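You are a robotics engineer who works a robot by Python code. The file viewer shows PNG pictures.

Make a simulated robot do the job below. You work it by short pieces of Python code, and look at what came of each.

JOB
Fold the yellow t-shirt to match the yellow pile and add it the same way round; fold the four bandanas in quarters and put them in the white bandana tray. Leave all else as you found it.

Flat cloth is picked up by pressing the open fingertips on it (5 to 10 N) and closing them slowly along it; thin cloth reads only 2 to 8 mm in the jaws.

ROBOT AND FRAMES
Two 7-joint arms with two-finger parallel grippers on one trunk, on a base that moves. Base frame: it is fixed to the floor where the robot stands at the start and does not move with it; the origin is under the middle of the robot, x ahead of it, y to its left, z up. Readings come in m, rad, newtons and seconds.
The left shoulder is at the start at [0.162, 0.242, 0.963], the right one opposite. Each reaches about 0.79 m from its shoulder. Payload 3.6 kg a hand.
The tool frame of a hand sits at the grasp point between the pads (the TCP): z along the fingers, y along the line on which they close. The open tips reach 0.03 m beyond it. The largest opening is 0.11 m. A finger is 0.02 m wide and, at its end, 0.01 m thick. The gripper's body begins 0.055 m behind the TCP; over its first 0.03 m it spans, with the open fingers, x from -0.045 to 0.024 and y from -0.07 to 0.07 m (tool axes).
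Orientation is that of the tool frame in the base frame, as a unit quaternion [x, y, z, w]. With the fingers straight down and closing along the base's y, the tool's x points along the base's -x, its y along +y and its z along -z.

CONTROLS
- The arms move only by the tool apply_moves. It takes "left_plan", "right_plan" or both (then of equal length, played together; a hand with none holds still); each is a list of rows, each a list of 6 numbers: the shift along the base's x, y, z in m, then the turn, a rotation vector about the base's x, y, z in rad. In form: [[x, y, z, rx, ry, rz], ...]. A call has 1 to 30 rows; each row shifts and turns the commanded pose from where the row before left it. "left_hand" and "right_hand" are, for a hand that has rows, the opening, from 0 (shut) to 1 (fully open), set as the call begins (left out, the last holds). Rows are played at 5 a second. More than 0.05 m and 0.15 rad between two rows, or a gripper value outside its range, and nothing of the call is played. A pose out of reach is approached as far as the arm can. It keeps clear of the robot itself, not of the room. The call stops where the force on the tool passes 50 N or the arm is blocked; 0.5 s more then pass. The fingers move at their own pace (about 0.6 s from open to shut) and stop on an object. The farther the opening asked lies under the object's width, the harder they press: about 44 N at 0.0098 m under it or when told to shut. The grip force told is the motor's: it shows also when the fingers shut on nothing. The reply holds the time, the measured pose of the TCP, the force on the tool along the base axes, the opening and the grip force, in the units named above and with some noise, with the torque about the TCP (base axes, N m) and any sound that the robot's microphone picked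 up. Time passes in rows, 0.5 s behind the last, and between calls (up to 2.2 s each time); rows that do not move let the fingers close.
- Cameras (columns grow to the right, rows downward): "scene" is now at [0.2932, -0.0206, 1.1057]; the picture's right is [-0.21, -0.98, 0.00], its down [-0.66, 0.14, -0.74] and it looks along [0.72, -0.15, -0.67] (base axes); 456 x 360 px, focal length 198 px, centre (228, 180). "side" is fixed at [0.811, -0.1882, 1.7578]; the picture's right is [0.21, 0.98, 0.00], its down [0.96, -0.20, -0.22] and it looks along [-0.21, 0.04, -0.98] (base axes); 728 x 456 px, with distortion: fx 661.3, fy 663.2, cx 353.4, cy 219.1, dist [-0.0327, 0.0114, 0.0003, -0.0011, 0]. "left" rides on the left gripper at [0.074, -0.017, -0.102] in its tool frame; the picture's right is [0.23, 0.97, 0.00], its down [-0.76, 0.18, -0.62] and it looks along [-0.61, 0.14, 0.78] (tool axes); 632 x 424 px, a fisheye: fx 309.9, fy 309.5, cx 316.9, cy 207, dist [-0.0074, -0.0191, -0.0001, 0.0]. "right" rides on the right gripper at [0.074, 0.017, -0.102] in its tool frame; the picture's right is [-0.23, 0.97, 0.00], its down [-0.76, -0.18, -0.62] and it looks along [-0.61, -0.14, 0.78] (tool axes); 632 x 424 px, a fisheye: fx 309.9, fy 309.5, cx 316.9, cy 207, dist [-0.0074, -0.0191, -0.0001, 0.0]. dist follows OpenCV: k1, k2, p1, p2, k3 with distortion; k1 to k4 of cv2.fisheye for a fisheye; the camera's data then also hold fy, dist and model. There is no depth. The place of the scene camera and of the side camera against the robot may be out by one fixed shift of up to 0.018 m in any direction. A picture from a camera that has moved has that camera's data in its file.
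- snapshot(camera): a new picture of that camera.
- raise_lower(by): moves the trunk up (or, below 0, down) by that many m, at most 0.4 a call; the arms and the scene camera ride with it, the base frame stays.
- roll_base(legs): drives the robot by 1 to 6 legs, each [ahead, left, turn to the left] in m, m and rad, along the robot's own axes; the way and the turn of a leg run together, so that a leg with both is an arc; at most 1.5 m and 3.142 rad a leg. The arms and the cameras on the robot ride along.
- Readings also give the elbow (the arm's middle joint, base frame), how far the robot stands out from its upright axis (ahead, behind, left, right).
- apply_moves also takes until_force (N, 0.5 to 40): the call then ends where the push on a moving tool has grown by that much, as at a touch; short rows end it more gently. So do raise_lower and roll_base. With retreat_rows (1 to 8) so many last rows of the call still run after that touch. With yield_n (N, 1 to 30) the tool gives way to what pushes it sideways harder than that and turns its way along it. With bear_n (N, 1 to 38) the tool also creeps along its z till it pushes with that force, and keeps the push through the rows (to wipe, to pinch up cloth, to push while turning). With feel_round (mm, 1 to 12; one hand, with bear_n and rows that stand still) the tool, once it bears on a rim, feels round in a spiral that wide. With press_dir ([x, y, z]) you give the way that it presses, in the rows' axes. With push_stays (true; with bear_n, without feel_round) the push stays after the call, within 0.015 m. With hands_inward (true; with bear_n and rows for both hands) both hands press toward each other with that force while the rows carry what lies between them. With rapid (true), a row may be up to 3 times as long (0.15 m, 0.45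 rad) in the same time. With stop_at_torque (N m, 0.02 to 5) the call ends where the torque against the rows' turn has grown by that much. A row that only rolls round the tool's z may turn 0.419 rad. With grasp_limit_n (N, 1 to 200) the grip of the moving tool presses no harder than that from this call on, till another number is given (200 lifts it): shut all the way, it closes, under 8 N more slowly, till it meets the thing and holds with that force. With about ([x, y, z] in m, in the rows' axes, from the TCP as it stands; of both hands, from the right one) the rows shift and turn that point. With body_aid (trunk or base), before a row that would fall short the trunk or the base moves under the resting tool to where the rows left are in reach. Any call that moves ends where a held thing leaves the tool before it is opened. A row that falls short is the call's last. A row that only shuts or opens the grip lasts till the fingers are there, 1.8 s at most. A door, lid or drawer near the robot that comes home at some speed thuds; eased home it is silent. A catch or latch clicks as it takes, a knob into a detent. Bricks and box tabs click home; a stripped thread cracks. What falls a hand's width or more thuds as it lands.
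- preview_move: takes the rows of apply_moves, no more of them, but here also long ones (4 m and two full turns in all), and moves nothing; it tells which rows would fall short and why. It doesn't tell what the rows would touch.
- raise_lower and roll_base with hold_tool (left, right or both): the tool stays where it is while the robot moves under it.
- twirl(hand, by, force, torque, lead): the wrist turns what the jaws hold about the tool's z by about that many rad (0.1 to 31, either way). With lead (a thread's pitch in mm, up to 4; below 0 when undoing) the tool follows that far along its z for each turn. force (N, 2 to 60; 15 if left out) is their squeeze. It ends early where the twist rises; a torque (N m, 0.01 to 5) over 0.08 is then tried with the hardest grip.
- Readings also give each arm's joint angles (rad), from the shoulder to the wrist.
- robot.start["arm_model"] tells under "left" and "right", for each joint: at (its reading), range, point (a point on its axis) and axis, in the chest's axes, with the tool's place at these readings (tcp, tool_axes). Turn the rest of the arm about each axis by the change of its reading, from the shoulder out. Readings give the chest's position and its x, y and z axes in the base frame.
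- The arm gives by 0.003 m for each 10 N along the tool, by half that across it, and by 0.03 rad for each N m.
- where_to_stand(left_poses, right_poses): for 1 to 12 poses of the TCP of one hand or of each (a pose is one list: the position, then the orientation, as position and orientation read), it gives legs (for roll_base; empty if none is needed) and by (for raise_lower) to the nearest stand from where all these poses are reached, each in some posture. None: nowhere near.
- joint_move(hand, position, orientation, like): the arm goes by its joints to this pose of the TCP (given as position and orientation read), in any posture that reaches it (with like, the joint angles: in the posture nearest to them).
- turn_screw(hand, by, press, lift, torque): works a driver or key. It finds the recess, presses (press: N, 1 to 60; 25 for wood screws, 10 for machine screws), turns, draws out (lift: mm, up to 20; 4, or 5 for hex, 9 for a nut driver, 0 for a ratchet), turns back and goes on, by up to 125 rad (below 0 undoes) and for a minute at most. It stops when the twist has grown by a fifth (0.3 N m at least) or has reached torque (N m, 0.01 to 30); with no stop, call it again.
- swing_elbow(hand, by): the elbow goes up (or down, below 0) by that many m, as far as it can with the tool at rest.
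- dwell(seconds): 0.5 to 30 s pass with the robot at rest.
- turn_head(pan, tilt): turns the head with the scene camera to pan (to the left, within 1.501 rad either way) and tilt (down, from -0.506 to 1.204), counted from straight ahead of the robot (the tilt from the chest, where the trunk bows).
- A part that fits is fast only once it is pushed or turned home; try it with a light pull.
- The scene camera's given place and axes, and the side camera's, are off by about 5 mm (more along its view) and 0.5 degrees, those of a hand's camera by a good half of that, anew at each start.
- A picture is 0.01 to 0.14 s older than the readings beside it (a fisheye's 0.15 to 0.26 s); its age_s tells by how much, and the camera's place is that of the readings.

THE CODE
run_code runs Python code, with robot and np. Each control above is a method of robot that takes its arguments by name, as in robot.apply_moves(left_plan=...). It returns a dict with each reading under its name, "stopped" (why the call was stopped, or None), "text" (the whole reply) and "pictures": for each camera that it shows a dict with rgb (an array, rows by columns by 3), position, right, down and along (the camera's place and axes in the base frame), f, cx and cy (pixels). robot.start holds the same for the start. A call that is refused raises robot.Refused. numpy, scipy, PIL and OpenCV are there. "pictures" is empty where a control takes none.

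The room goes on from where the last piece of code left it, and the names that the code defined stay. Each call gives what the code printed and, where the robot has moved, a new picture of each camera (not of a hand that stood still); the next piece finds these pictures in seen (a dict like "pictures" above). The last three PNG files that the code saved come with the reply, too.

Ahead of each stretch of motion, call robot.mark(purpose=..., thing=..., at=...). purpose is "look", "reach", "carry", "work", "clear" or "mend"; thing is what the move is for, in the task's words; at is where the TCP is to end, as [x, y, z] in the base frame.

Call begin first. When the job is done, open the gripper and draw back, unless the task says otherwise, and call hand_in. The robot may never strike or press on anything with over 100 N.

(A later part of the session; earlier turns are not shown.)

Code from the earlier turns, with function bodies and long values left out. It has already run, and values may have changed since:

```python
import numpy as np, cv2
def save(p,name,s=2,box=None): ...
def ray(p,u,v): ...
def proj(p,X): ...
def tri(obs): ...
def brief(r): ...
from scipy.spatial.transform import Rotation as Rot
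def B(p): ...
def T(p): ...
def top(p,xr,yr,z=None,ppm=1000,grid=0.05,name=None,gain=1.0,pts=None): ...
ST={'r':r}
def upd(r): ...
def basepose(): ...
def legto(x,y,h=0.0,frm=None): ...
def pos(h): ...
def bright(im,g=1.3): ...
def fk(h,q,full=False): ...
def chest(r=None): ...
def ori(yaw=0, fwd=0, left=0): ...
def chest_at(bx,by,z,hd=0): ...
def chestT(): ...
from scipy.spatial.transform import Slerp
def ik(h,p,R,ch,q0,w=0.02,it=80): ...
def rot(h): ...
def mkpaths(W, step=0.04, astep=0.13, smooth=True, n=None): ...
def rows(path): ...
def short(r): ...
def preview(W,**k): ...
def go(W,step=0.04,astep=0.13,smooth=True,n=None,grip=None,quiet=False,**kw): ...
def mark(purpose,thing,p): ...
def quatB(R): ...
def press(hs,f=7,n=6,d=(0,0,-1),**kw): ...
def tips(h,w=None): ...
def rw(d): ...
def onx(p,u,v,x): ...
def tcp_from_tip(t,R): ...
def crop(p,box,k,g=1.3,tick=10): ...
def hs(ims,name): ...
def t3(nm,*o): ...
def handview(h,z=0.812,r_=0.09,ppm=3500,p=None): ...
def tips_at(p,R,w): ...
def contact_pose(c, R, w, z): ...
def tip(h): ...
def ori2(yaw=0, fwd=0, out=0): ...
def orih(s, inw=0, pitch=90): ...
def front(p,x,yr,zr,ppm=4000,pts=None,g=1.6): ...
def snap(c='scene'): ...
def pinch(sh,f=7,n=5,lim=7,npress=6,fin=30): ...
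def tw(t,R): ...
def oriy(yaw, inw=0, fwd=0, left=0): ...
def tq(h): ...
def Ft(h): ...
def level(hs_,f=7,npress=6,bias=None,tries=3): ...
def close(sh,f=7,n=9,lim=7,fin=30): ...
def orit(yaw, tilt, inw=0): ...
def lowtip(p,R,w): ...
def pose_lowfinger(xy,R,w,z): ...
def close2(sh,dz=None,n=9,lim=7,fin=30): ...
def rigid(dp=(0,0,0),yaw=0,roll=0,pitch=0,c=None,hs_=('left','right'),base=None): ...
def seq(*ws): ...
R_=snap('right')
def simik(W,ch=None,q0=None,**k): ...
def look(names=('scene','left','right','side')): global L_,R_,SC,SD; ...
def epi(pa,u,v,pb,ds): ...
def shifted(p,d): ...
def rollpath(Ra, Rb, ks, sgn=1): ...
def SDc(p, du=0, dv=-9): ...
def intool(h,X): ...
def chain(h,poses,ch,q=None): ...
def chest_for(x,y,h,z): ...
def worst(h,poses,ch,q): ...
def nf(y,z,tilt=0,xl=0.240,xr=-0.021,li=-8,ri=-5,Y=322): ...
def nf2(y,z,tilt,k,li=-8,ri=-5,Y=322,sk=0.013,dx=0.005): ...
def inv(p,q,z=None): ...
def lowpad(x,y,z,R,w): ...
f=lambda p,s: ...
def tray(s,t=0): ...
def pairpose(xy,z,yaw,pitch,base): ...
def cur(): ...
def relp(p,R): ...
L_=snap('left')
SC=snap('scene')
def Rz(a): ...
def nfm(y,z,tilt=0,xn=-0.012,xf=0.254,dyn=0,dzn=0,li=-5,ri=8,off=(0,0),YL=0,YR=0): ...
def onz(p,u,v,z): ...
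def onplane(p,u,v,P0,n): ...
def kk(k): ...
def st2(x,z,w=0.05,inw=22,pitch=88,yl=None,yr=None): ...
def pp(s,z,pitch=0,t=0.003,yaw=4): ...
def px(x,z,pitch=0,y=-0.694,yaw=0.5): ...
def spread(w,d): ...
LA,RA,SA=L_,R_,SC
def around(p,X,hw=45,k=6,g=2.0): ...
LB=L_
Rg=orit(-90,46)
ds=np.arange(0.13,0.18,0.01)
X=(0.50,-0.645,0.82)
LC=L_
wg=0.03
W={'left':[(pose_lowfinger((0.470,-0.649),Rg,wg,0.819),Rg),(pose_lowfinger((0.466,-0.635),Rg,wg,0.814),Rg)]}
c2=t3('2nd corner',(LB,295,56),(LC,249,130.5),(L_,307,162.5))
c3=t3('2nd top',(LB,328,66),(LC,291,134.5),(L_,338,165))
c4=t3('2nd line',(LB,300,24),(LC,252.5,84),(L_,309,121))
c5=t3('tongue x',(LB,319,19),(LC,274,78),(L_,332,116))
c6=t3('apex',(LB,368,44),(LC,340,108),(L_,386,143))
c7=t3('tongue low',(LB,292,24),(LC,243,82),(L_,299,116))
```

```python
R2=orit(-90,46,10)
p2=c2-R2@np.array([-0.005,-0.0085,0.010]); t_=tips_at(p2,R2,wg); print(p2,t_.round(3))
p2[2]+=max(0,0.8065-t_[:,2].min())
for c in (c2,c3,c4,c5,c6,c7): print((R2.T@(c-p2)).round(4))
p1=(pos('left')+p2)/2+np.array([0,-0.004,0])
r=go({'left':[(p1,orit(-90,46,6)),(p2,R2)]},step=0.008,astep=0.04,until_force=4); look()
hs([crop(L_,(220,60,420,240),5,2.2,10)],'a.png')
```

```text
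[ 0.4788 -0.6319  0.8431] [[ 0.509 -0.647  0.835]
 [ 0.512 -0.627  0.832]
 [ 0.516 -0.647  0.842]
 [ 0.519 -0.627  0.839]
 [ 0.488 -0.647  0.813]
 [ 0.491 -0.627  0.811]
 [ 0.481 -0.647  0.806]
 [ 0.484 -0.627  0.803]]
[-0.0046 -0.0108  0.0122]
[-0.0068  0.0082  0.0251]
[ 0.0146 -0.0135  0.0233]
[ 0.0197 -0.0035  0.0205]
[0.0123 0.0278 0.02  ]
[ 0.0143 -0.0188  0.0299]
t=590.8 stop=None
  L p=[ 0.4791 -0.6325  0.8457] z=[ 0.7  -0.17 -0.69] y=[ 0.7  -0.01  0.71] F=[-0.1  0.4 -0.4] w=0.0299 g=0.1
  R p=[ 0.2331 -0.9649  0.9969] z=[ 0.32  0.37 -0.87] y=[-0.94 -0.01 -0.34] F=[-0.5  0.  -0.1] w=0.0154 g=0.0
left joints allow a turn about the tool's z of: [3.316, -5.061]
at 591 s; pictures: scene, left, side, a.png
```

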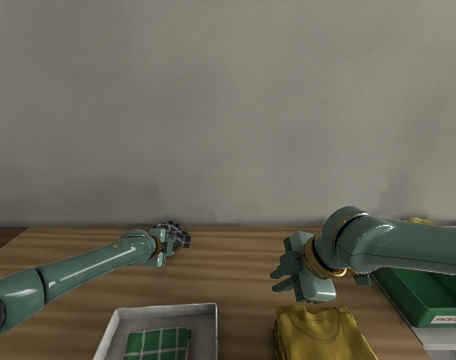

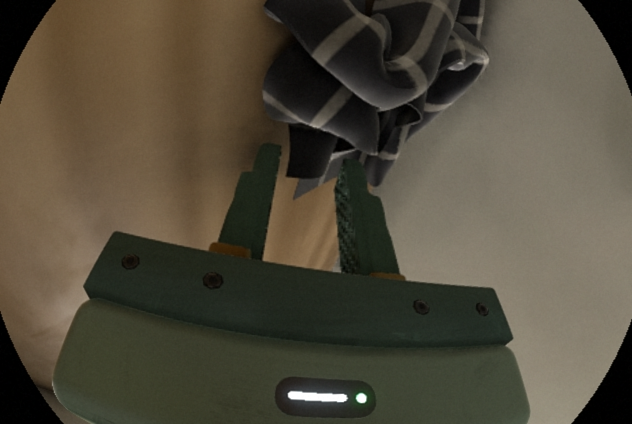

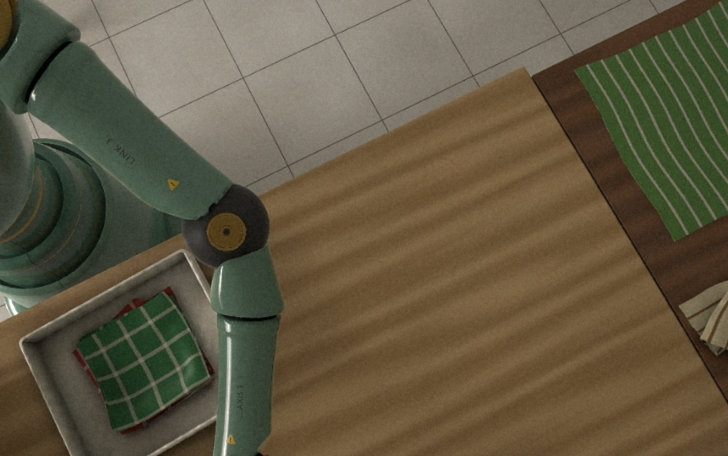

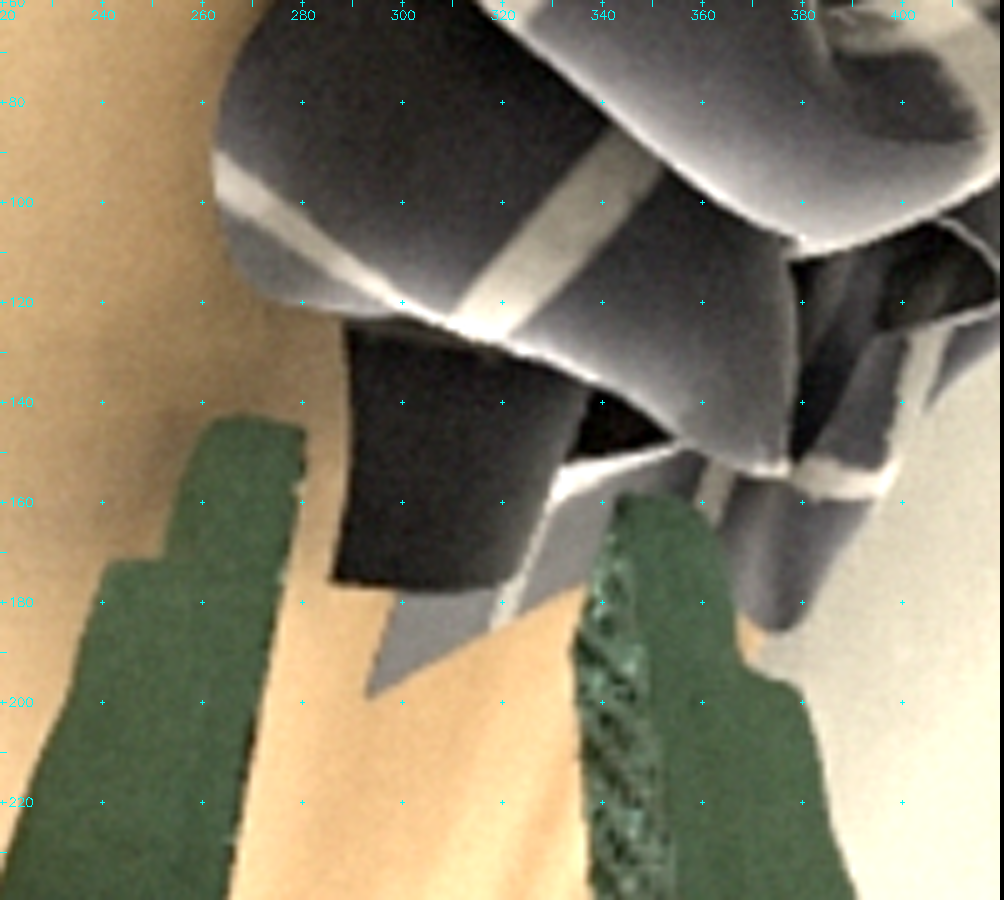

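```python
c2=t3('2nd corner',(LB,295,56),(LC,249,130.5),(L_,285.5,175.5)); c2b=t3('2nd corner',(LC,249,130.5),(L_,285.5,175.5)); fc=t3('flat',(LC,264,183),(L_,293,199)); c4=t3('line',(LC,252.5,84),(L_,289,125))
for c in (c2,c2b,c4): print(intool('left',c))
for q in ([0.01,-0.015,0.03],[-0.01,-0.015,0.03],[0.01,0.015,0.03],[-0.01,0.015,0.03],[0.01,-0.015,0.01],[-0.01,-0.015,0.01]): print(q,proj(L_,B(pos('left')+rot('left')@np.array(q))))
```

```text
2nd corner [ 0.4836 -0.6399  0.8273] [0.0016, 0.0018, 0.0018]
2nd corner [ 0.4874 -0.6439  0.8241] [0.0013, 0.0013]
flat [ 0.5224 -0.7014  0.8036] [0.001, 0.001]
line [ 0.4956 -0.6246  0.8115] [0.0016, 0.0016]
[-0.0047 -0.0099  0.0171]
[-0.0077 -0.0095  0.0227]
[ 0.0137 -0.0129  0.0339]
[0.01, -0.015, 0.03] [279.362  135.2128]
[-0.01, -0.015, 0.03] [272.9008 170.0531]
[0.01, 0.015, 0.03] [340.712  147.7176]
[-0.01, 0.015, 0.03] [330.3322 181.0674]
[0.01, -0.015, 0.01] [274.399  155.6134]
[-0.01, -0.015, 0.01] [267.8219 193.2366]
at 591 s; pictures: none, as the robot has not moved
```

```python
R2=rot('left'); p=pos('left')+R2@np.array([-0.001,0.0,0.0095])
r=upd(robot.apply_moves(left_plan=[[0]*6],left_hand=0.014/0.11))
r=go({'left':[(p,R2)]},n=3,until_force=4,quiet=True); look(); im0=crop(L_,(240,80,400,220),4,2.2,10)
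r=upd(robot.apply_moves(left_plan=[[0]*6]*4,left_hand=0,grasp_limit_n=30)); short(r); look()
hs([im0,crop(L_,(240,80,400,220),4,2.2,10)],'a.png')
```

```text
t=594.1 stop=None
  L p=[ 0.4858 -0.635   0.8396] z=[ 0.7  -0.17 -0.69] y=[ 0.7  -0.    0.71] F=[-0.1  0.5 -0.3] w=0.0014 g=28.3
  R p=[ 0.233  -0.9649  0.9969] z=[ 0.32  0.37 -0.87] y=[-0.94 -0.01 -0.34] F=[-0.5 -0.1  0. ] w=0.0154 g=0.2
left joints allow a turn about the tool's z of: [2.967, -5.934]
at 594 s; pictures: scene, left, side, a.png
```

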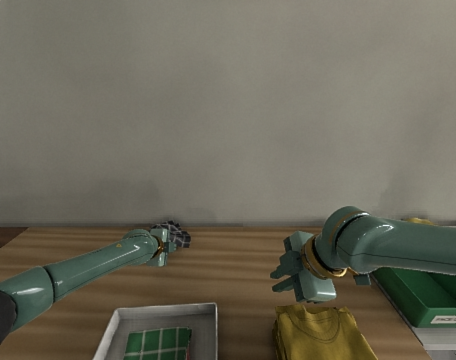

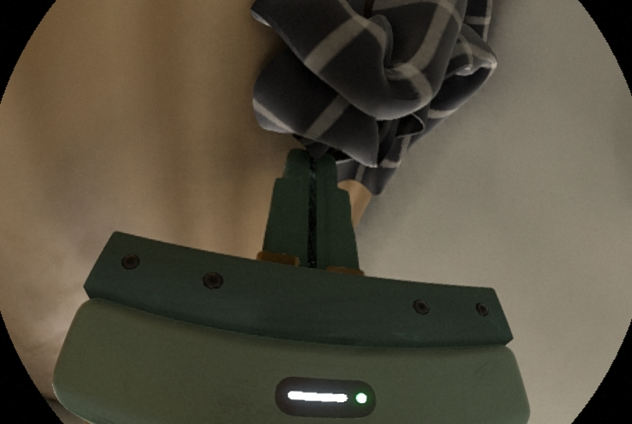

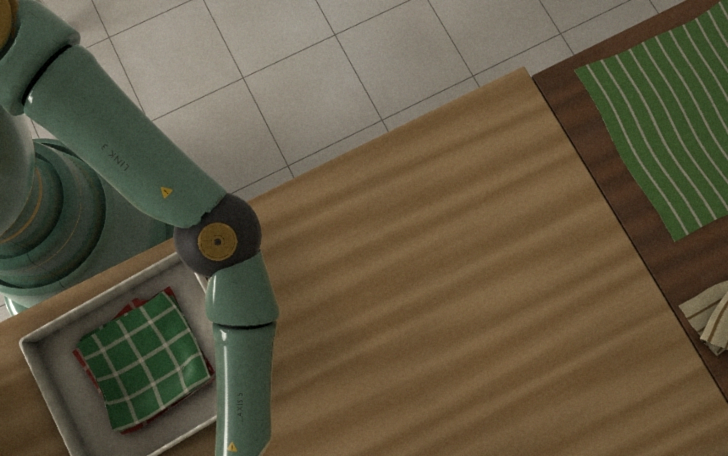

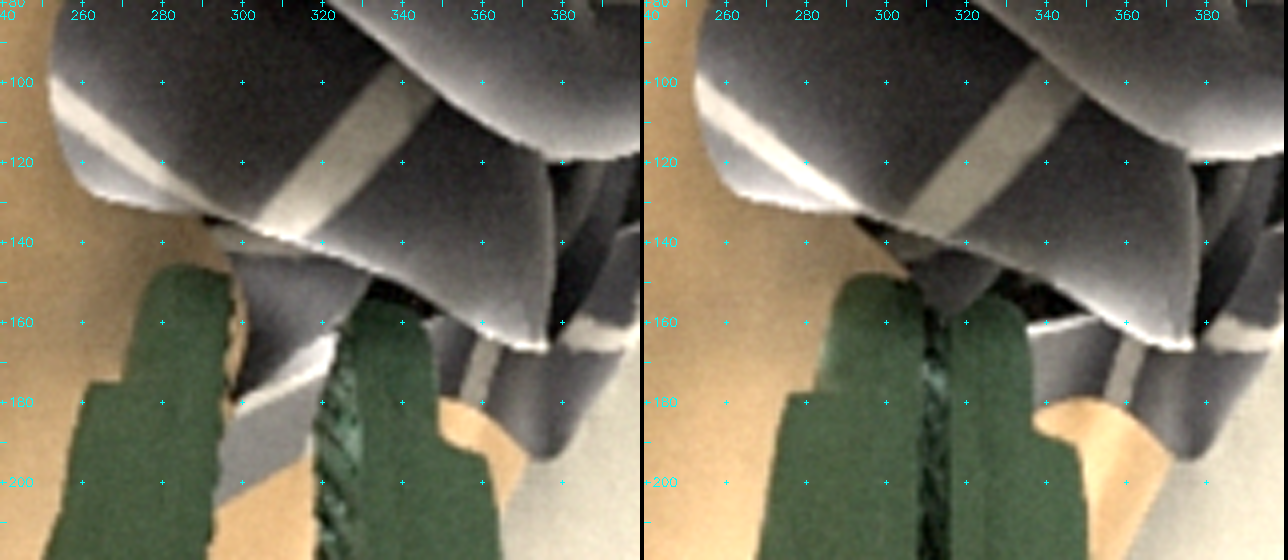

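```python
t0=tip('left')
W={'left':[tw(t0+[-0.02,-0.01,0.03],orit(-90,46,10)),tw((0.46,-0.68,0.97),orit(-75,35,15)),tw((0.41,-0.73,1.13),orit(-40,15,28)),tw((0.36,-0.79,1.29),oriy(0,38))]}
simik(W); k=dict(step=0.02,astep=0.08); preview(W,**k)
mark('carry','black bandana',W['left'][-1][0])
r=go(W,**k); upd(robot.dwell(seconds=2.0)); look()
hs([crop(SC,(150,90,290,290),4,1.8,10),crop(L_,(220,0,420,200),4,2.0,10)],'a.png')
```

```text
left worst 0.0002 min [ 1.32  0.28 -1.55  0.92  1.   -1.91 -0.75] max [ 2.31  0.6  -1.41  1.45  2.12 -0.55  1.64] low elbow [ 0.1  -0.5   1.07]
rows 27 every row is in reach
t=600.1 stop=None
  L p=[ 0.3418 -0.7903  1.3137] z=[ 0.62 -0.   -0.79] y=[-0.  1. -0.] F=[ 0.2  0.5 -0.7] w=0.0012 g=27.7
  R p=[ 0.2331 -0.9648  0.9968] z=[ 0.32  0.37 -0.87] y=[-0.94 -0.01 -0.34] F=[-0.5 -0.1 -0.2] w=0.0154 g=0.0
left joints allow a turn about the tool's z of: [5.061, -1.92]
at 605 s; pictures: scene, left, side, a.png
```

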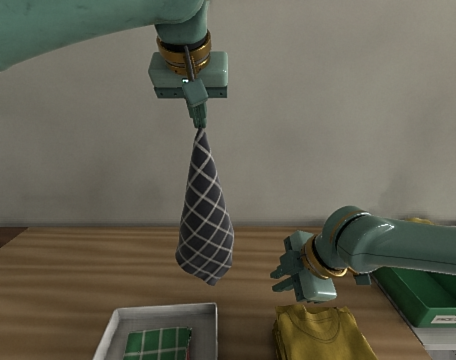

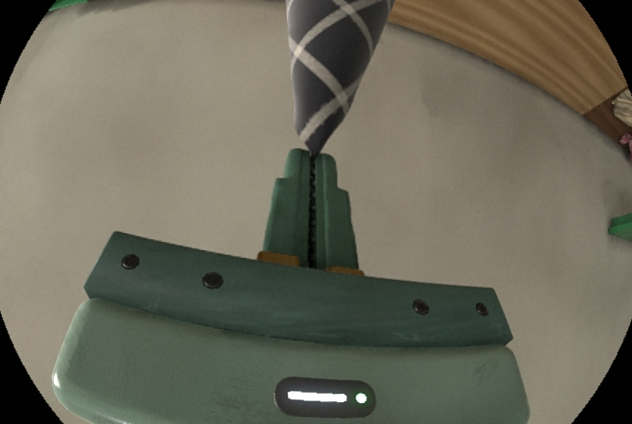

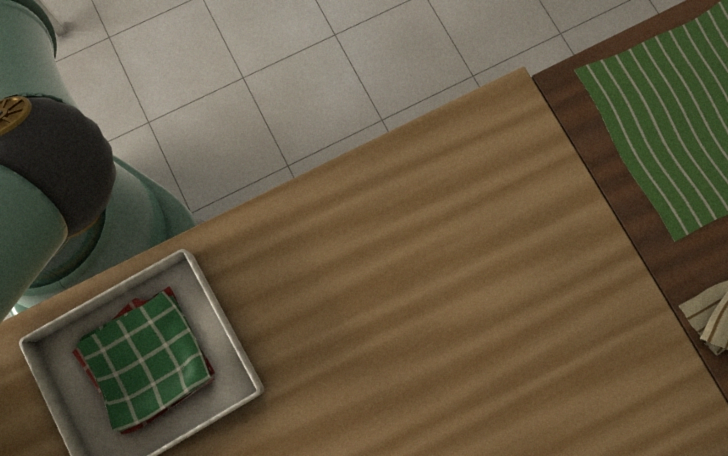

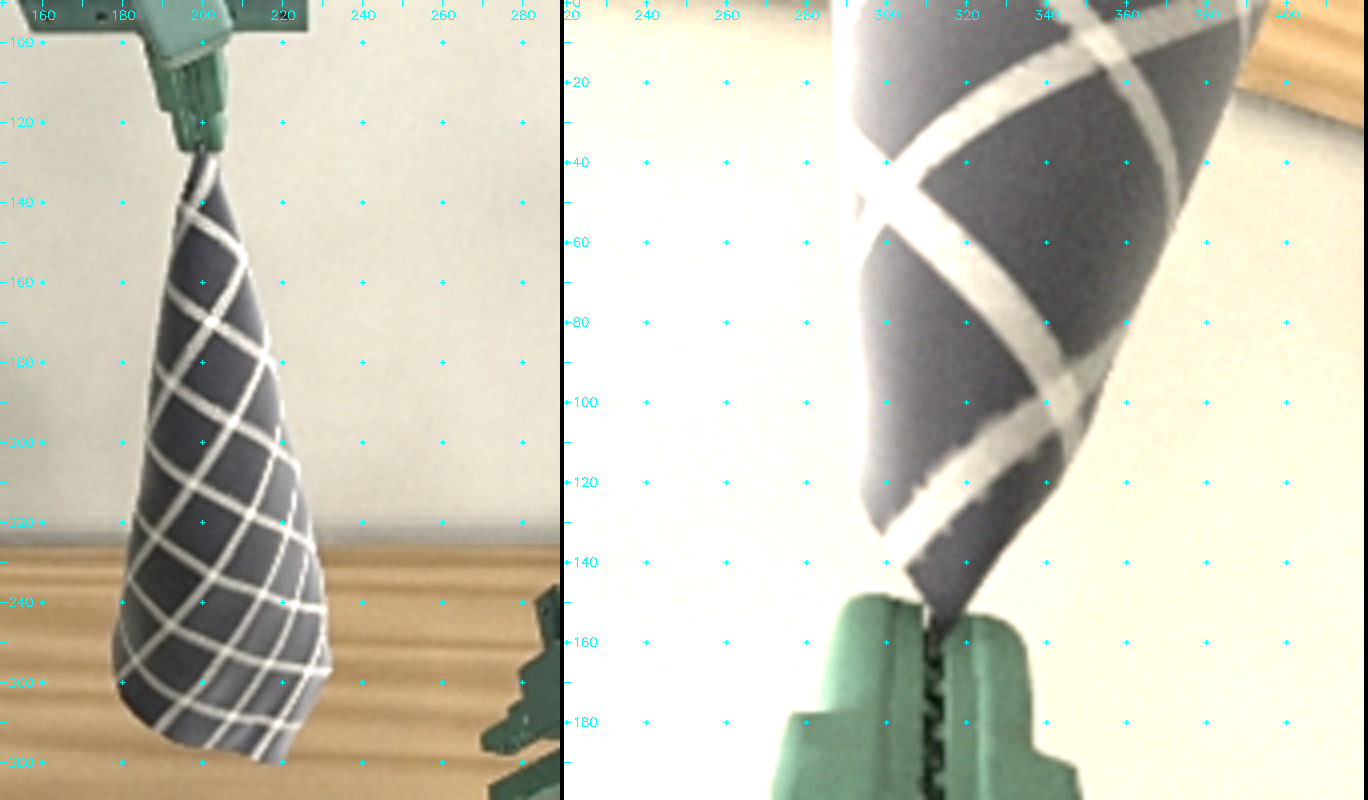

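```python
Ra=rot('right'); Rb=oriy(88,84)
W={'right':[tw((0.33,-0.945,1.01),Slerp([0,1],Rot.from_matrix([Ra,Rb]))(0.55).as_matrix()),tw((0.385,-0.905,1.035),Rb)]}
simik(W); preview(W)
mark('reach','black bandana second corner',W['right'][-1][0])
go(W,step=0.03,astep=0.12,grip={'right':0.035}); upd(robot.dwell(seconds=0.5)); look()
hs([crop(R_,(200,0,440,260),4,2.2,10)],'a.png')
```

```text
right worst 0.0003 min [ 1.25  0.43 -1.63  0.95  1.64 -1.36 -1.1 ] max [ 1.71  0.84 -0.99  2.11  2.84 -1.    0.07] low elbow [ 0.1  -1.21  1.06]
rows 9 every row is in reach
t=609.9 stop=None
  L p=[ 0.3416 -0.7904  1.314 ] z=[ 0.62 -0.   -0.79] y=[-0.  1. -0.] F=[ 0.2  0.3 -0.4] w=0.0012 g=27.0
  R p=[ 0.3836 -0.935   1.0386] z=[ 0.03  0.99 -0.1 ] y=[-1.    0.03 -0.  ] F=[-0.9 -0.3 -0.7] w=0.0354 g=0.1
right joints allow a turn about the tool's z of: [4.014, -2.269]
at 611 s; pictures: scene, right, side, a.png
```

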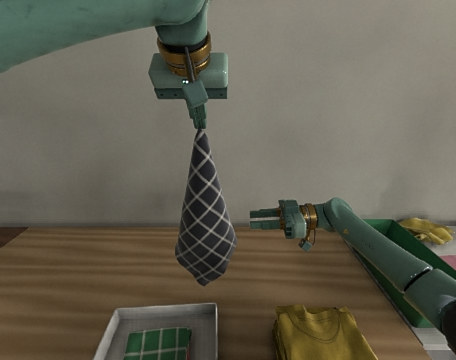

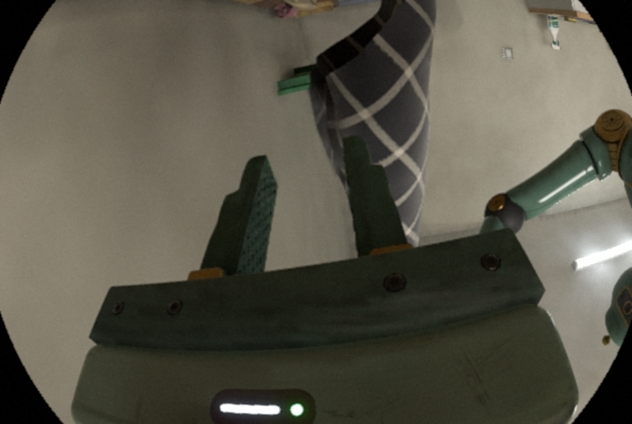

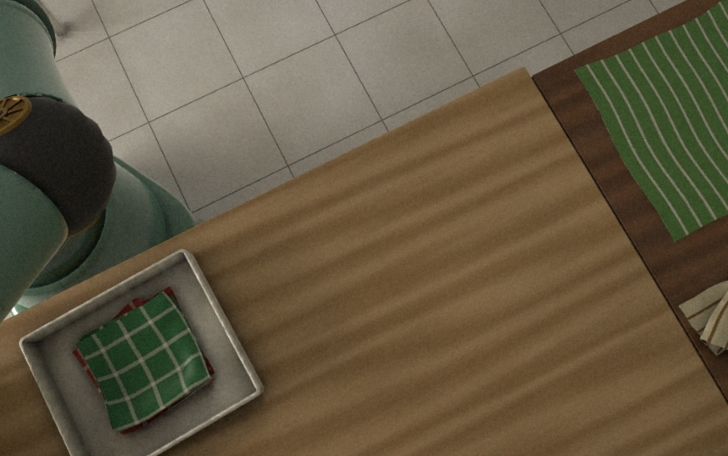

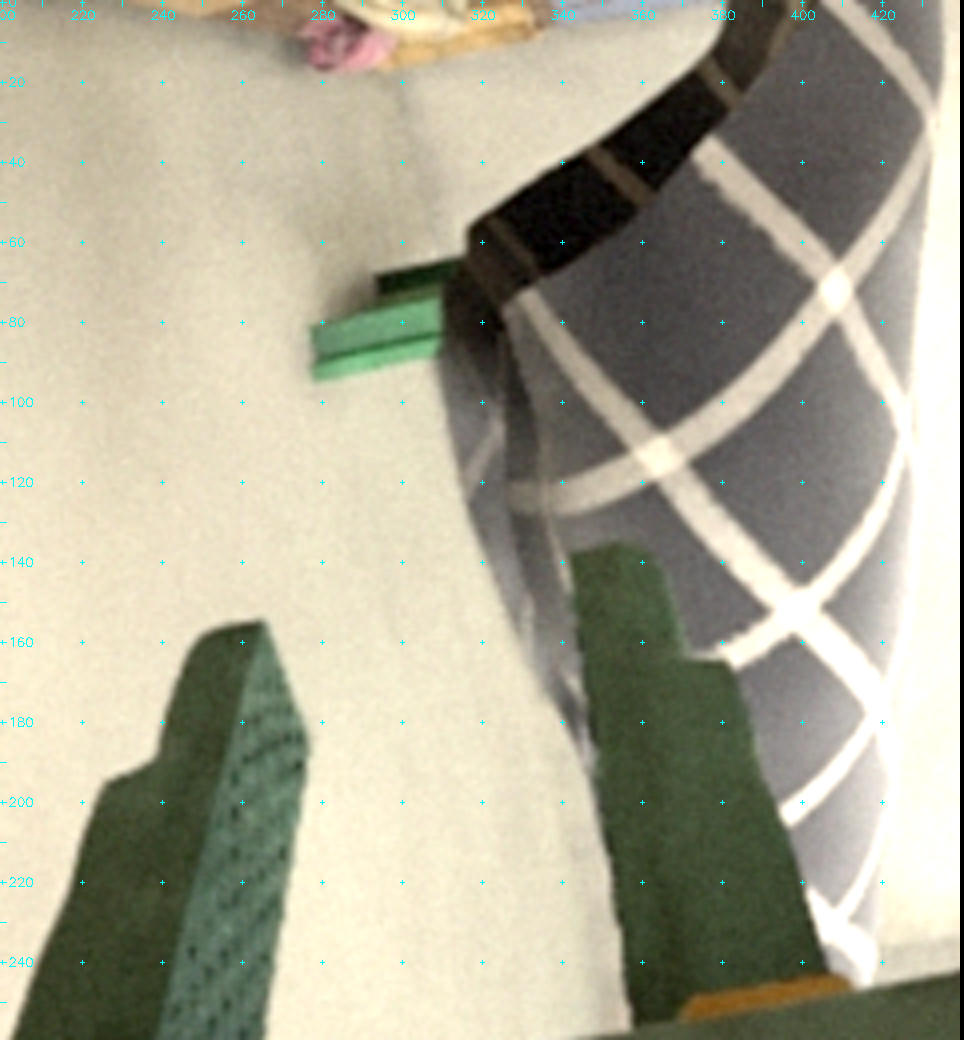

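```python
W={'left':[tw((0.365,-0.785,1.295),oriy(-75,35))]}
simik(W); mark('work','black bandana',W['left'][-1][0])
go(W,step=0.03,astep=0.09); upd(robot.dwell(seconds=2.5)); look()
hs([crop(R_,(220,0,460,260),3,2.4,10),crop(SC,(160,110,260,300),4,1.8,10)],'a.png')
```

```text
left worst 0.0003 min [ 2.07  0.24 -1.55  0.73  2.11 -2.16  0.14] max [ 2.32  0.39 -1.08  1.32  2.56 -1.82  1.63] low elbow [ 0.11 -0.54  1.3 ]
t=614.3 stop=None
  L p=[ 0.3598 -0.7688  1.3198] z=[ 0.15 -0.56 -0.82] y=[0.97 0.26 0.  ] F=[-0.1  0.3  0. ] w=0.0012 g=27.4
  R p=[ 0.3844 -0.9346  1.0384] z=[ 0.03  0.99 -0.11] y=[-1.    0.03 -0.  ] F=[-1.3 -0.2 -0.7] w=0.0354 g=0.0
left joints allow a turn about the tool's z of: [3.491, -2.967]
at 618 s; pictures: scene, left, side, a.png
```

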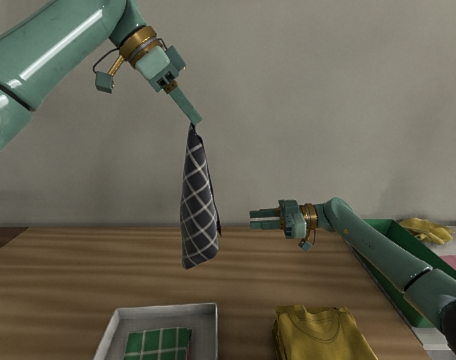

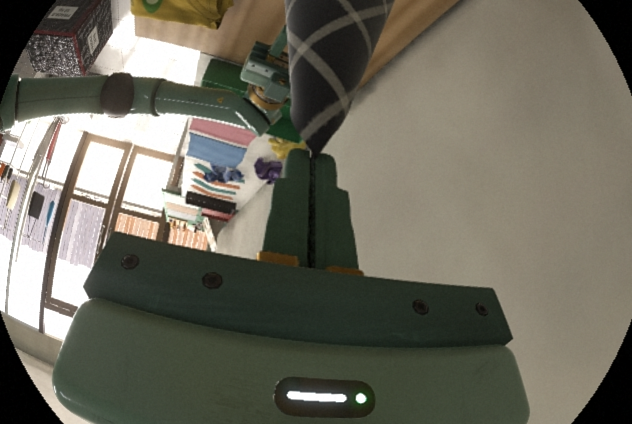

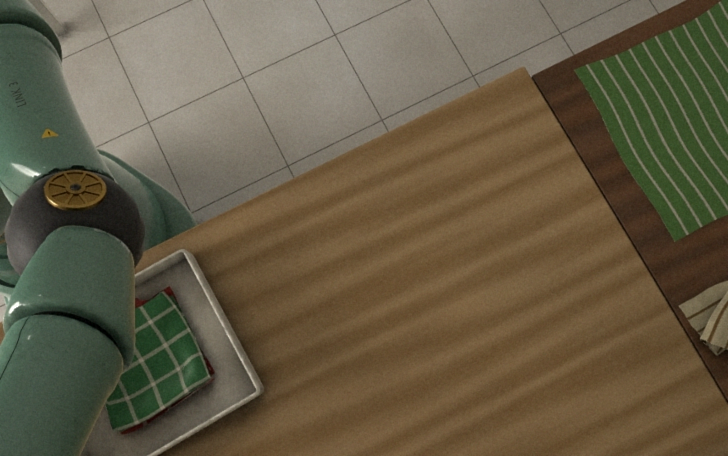

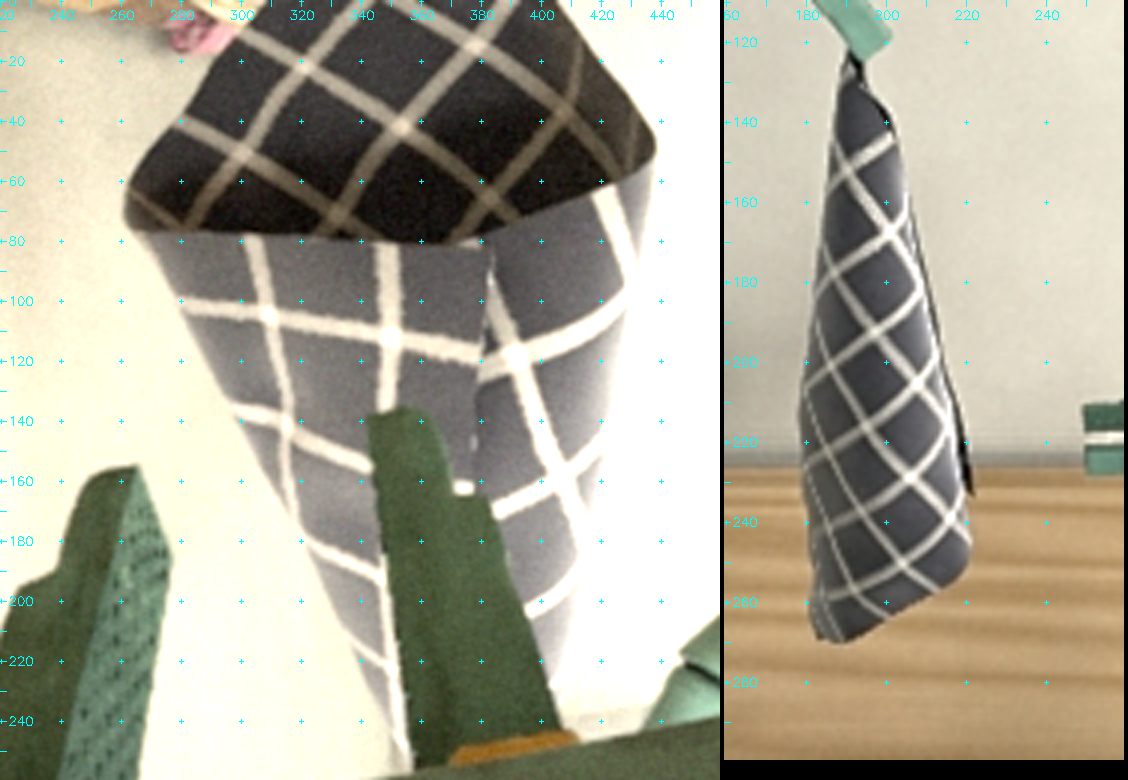

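```python
hs([crop(SC,(195,170,235,270),9,1.6,10),crop(R_,(330,40,450,180),6,2.2,10)],'a.png')
D=t3('D',(SC,221.5,233.5),(R_,384,80))
print(epi(R_,391,118,SC,np.arange(0.2,0.25,0.01))); print(epi(R_,420,61,SC,np.arange(0.19,0.25,0.01))); print(epi(R_,349,81,SC,np.arange(0.2,0.25,0.01)));print(epi(R_,380,117,SC,np.arange(0.2,0.25,0.01)))
```

```text
D [ 0.3395 -0.8348  1.0201] [0.0061, 0.0061]
[[  0.337  -0.855   1.037 229.    231.   ]
 [  0.336  -0.845   1.04  225.    231.   ]
 [  0.335  -0.836   1.043 222.    230.   ]
 [  0.334  -0.826   1.046 218.    229.   ]
 [  0.333  -0.817   1.049 214.    229.   ]]
[[  0.315  -0.861   1.002 232.    249.   ]
 [  0.313  -0.851   1.003 228.    249.   ]
 [  0.31   -0.842   1.005 224.    249.   ]
 [  0.308  -0.832   1.006 220.    250.   ]
 [  0.306  -0.823   1.007 216.    250.   ]
 [  0.303  -0.813   1.009 212.    250.   ]]
[[  0.359  -0.847   1.01  226.    234.   ]
 [  0.359  -0.837   1.012 222.    233.   ]
 [  0.359  -0.827   1.013 219.    233.   ]
 [  0.359  -0.817   1.015 215.    232.   ]
 [  0.359  -0.807   1.017 211.    232.   ]]
[[  0.344  -0.854   1.035 229.    230.   ]
 [  0.343  -0.844   1.038 225.    229.   ]
 [  0.342  -0.835   1.041 221.    229.   ]
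 [  0.342  -0.825   1.044 217.    228.   ]
 [  0.341  -0.815   1.047 213.    227.   ]]
at 618 s; pictures: a.png
```

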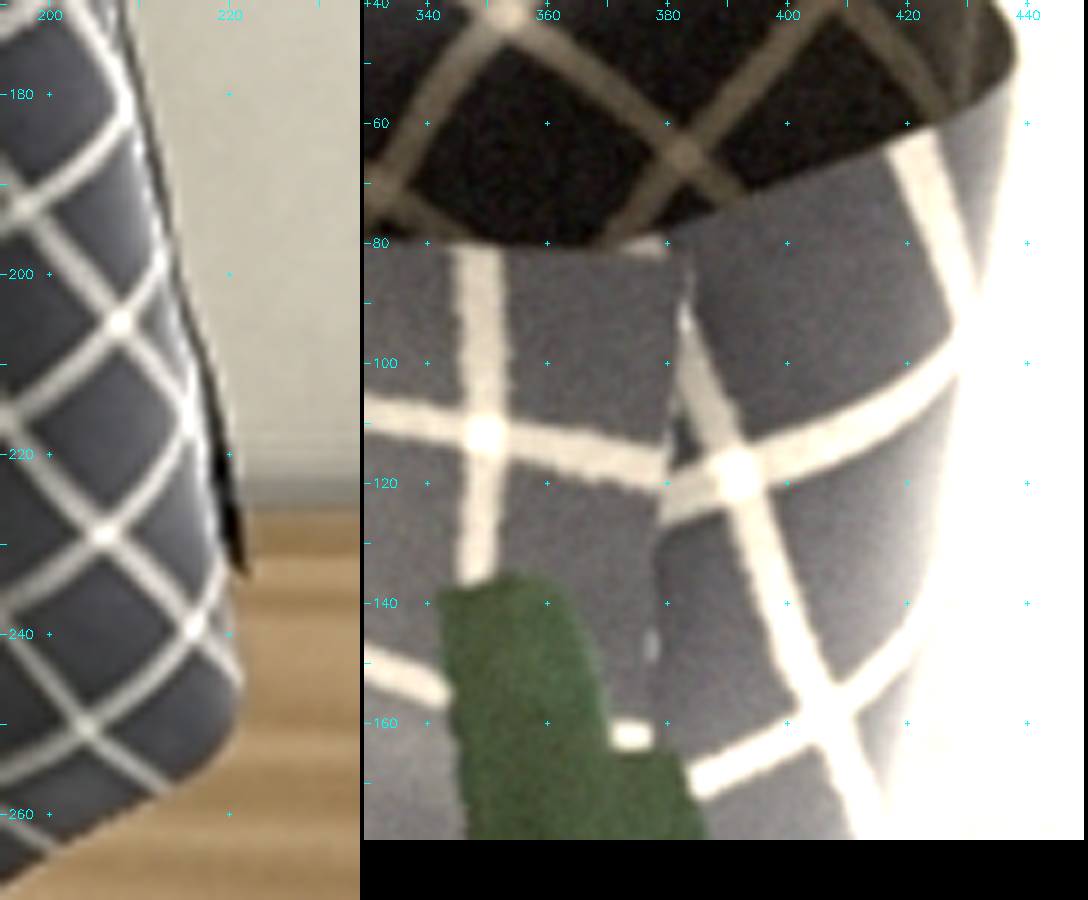

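```python
hs([crop(SC,(175,105,220,175),12,1.8,10),crop(L_,(275,70,375,190),7,2.0,10)],'a.png')
print(proj(SC,B(tips('left'))).round(1))
```

```text
[[199.1 118.5]
 [191.4 124.7]
 [198.5 117.7]
 [190.9 123.8]
 [199.2 118.6]
 [191.5 124.8]
 [199.9 119.3]
 [192.  125.7]]
at 618 s; pictures: a.png
```

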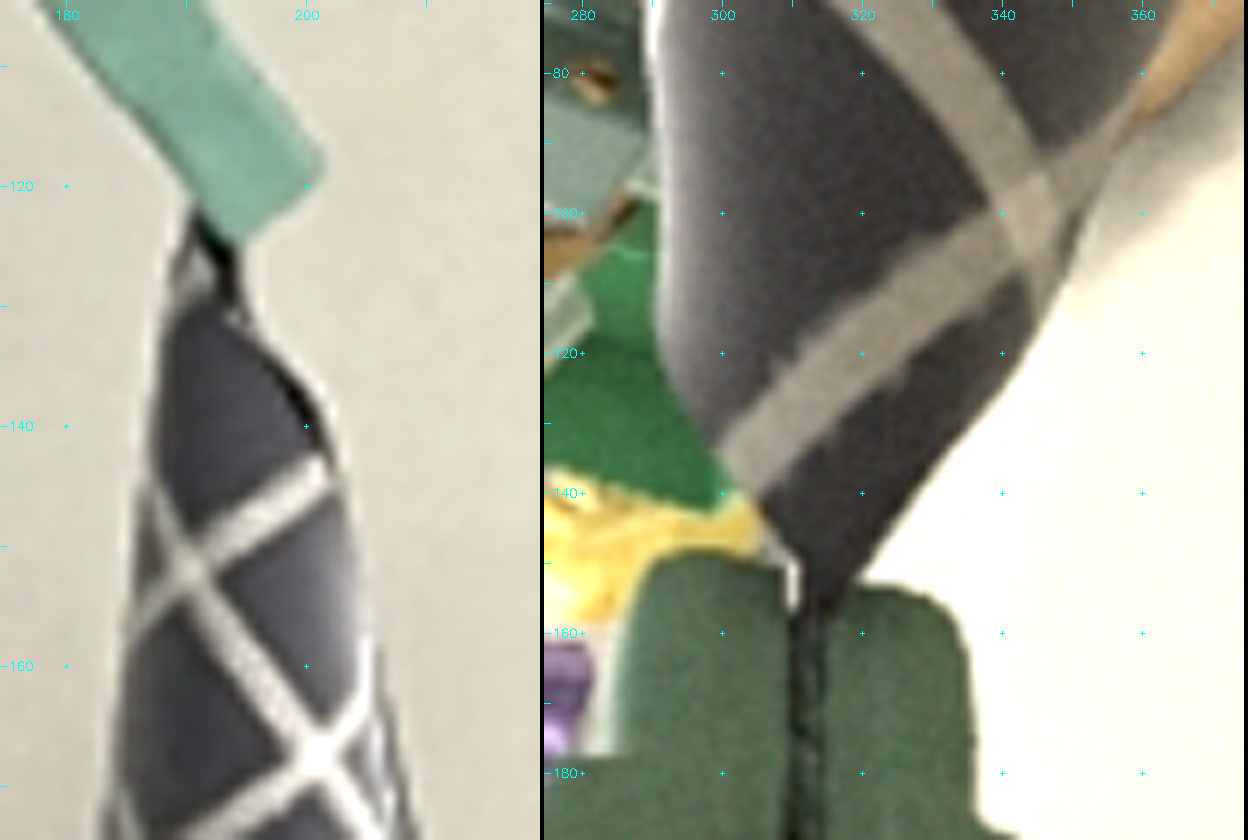

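```python
Rw=oriy(18,87)
W={'right':[tw((0.335,-0.90,1.032),oriy(45,86)),tw((0.316,-0.872,1.031),Rw),tw((0.322,-0.838,1.031),Rw)]}
simik(W); preview(W)
mark('reach','black bandana second corner',W['right'][-1][0])
go({'right':W['right'][:2]},step=0.02,astep=0.12,grip={'right':0.028},quiet=True)
go({'right':W['right'][2:]},step=0.008); upd(robot.dwell(seconds=1.0)); look()
hs([crop(R_,(220,40,440,240),4,2.2,10),crop(SC,(175,170,255,280),7,1.6,10)],'a.png')
```

```text
right worst 0.0001 min [ 1.    0.34 -1.98  0.95  2.02 -1.41 -1.8 ] max [ 1.66  0.82 -0.86  2.13  2.73  1.7  -0.78] low elbow [ 0.04 -1.28  1.02]
rows 11 every row is in reach
t=623.1 stop=None
  L p=[ 0.3599 -0.7687  1.3197] z=[ 0.15 -0.55 -0.82] y=[0.96 0.26 0.  ] F=[0.1 0.4 0.1] w=0.0012 g=27.5
  R p=[ 0.2934 -0.8465  1.0328] z=[ 0.95  0.31 -0.05] y=[-0.31  0.95  0.  ] F=[-1.  -0.  -0.2] w=0.0284 g=0.1
right joints allow a turn about the tool's z of: [0.0, -6.109]
at 624 s; pictures: scene, right, side, a.png
```

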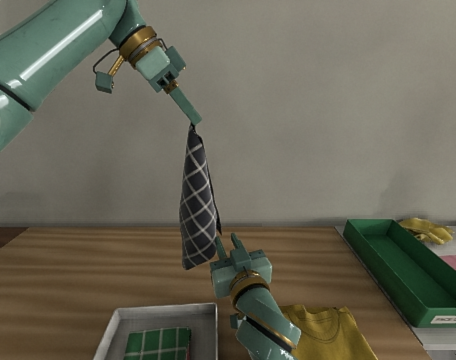

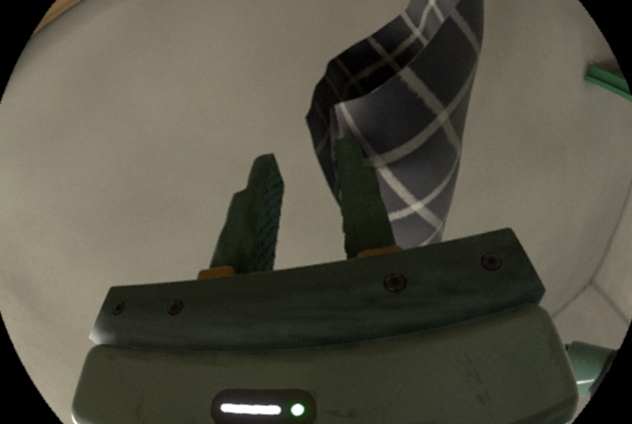

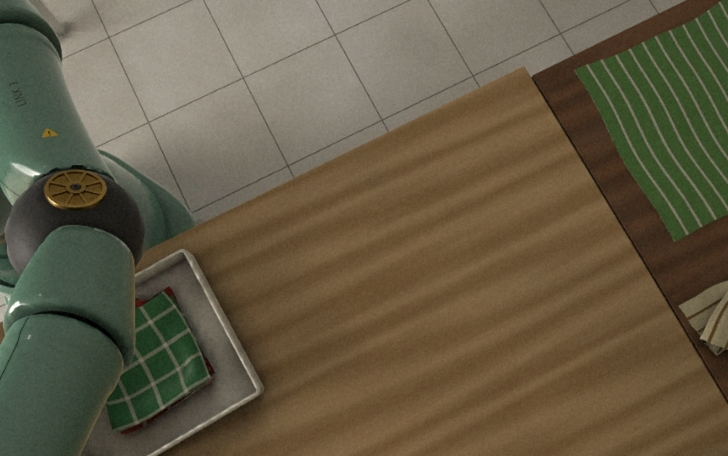

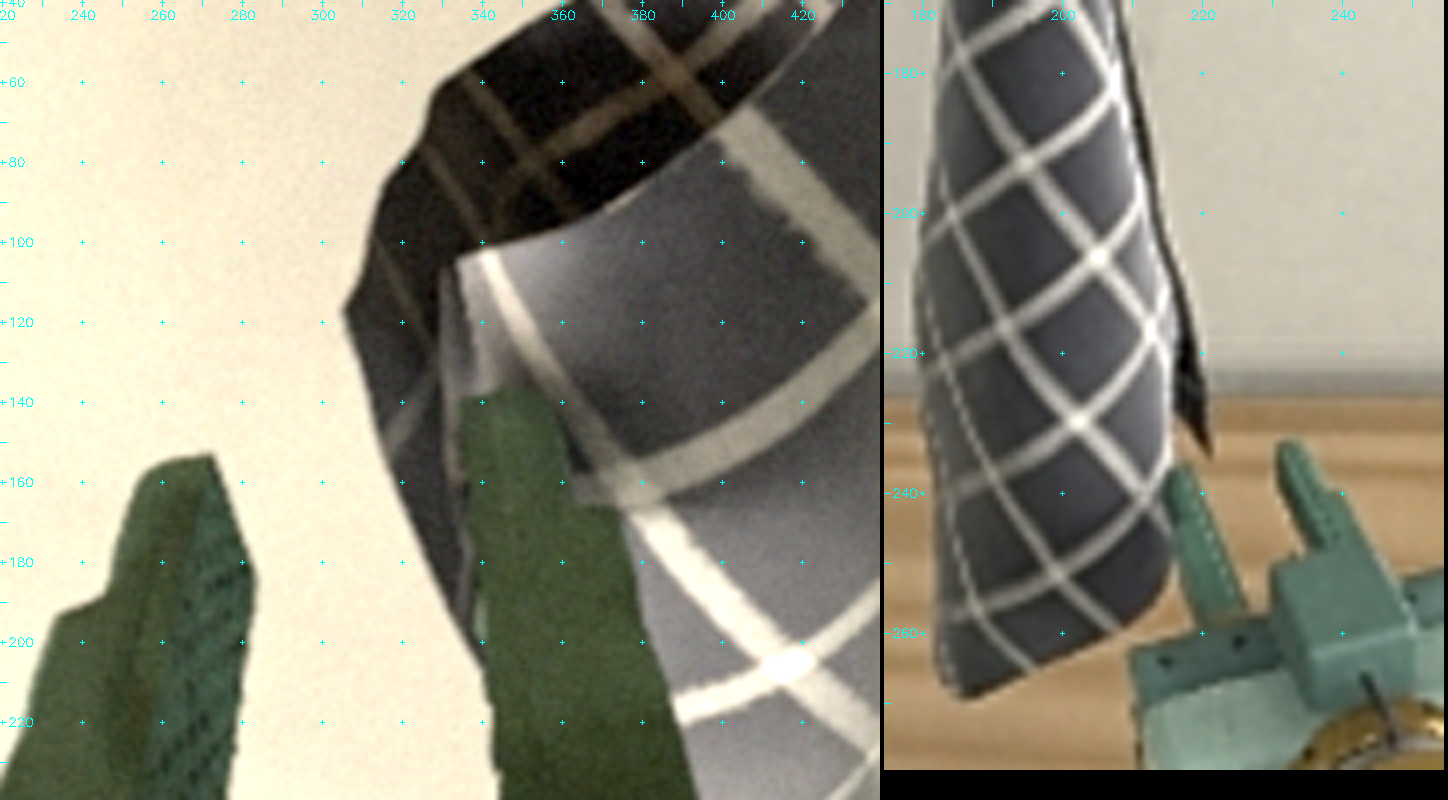

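```python
D=t3('D',(SC,221,235),(R_,305,117)); print(intool('right',D)); print(ST['r']['right_joint angles'],T(ST['r']['right_elbow']))
for uv in ((305,117),(316,151),(313,98),(329,134)):
    o,d=ray(R_,*uv); print(uv,[intool('right',T(o+d*s)) for s in (0.16,0.17,0.18,0.19)])
```

```text
D [ 0.3467 -0.8313  1.0165] [0.0024, 0.0024]
[ 0.013  -0.0021  0.0563]
[0.337, -0.127, -0.602, 2.011, -0.208, -0.897, 0.583] [-0.0873 -1.0465  0.8869]
(305, 117) [array([0.0171, 0.0016, 0.0468]), array([0.0136, 0.0004, 0.0561]), array([ 0.01  , -0.0009,  0.0653]), array([ 0.0065, -0.0021,  0.0746])]
(316, 151) [array([0.0002, 0.0034, 0.0395]), array([-0.0044,  0.0023,  0.0483]), array([-0.009 ,  0.0012,  0.0571]), array([-0.0135,  0.0001,  0.0659])]
(313, 98) [array([0.0251, 0.0077, 0.0503]), array([0.0221, 0.0068, 0.0598]), array([0.019 , 0.006 , 0.0693]), array([0.016 , 0.0051, 0.0788])]
(329, 134) [array([0.0064, 0.0117, 0.0433]), array([0.0022, 0.0111, 0.0524]), array([-0.002 ,  0.0105,  0.0614]), array([-0.0062,  0.0099,  0.0705])]
at 624 s; pictures: none, as the robot has not moved
```

```python
Rr=rot('right'); p0=pos('right')
W={'right':[(p0+Rr@np.array([0.001,0.004,0.018]),Rr),(p0+Rr@np.array([0.002,0.005,0.043]),Rr)]}
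mark('reach','black bandana second corner',W['right'][-1][0])
go(W,step=0.009,quiet=True); upd(robot.apply_moves(right_plan=[[0]*6])); look()
im0=[crop(R_,(240,60,400,220),4,2.2,10),crop(SC,(185,190,255,270),8,1.6,10)]
hs(im0,'a.png'); short(ST['r']); print(T(ST['r']['right_elbow']))
```

```text
t=626.5 stop=None
  L p=[ 0.3598 -0.7686  1.3198] z=[ 0.15 -0.55 -0.82] y=[0.96 0.26 0.  ] F=[0.1 0.3 0.1] w=0.0012 g=27.7
  R p=[ 0.3323 -0.8282  1.0286] z=[ 0.95  0.31 -0.05] y=[-0.31  0.95  0.  ] F=[-1.1 -0.1 -0.4] w=0.0284 g=0.1
right joints allow a turn about the tool's z of: [0.0, -6.109]
[-0.0576 -1.0316  0.8999]
at 628 s; pictures: scene, right, side, a.png
```

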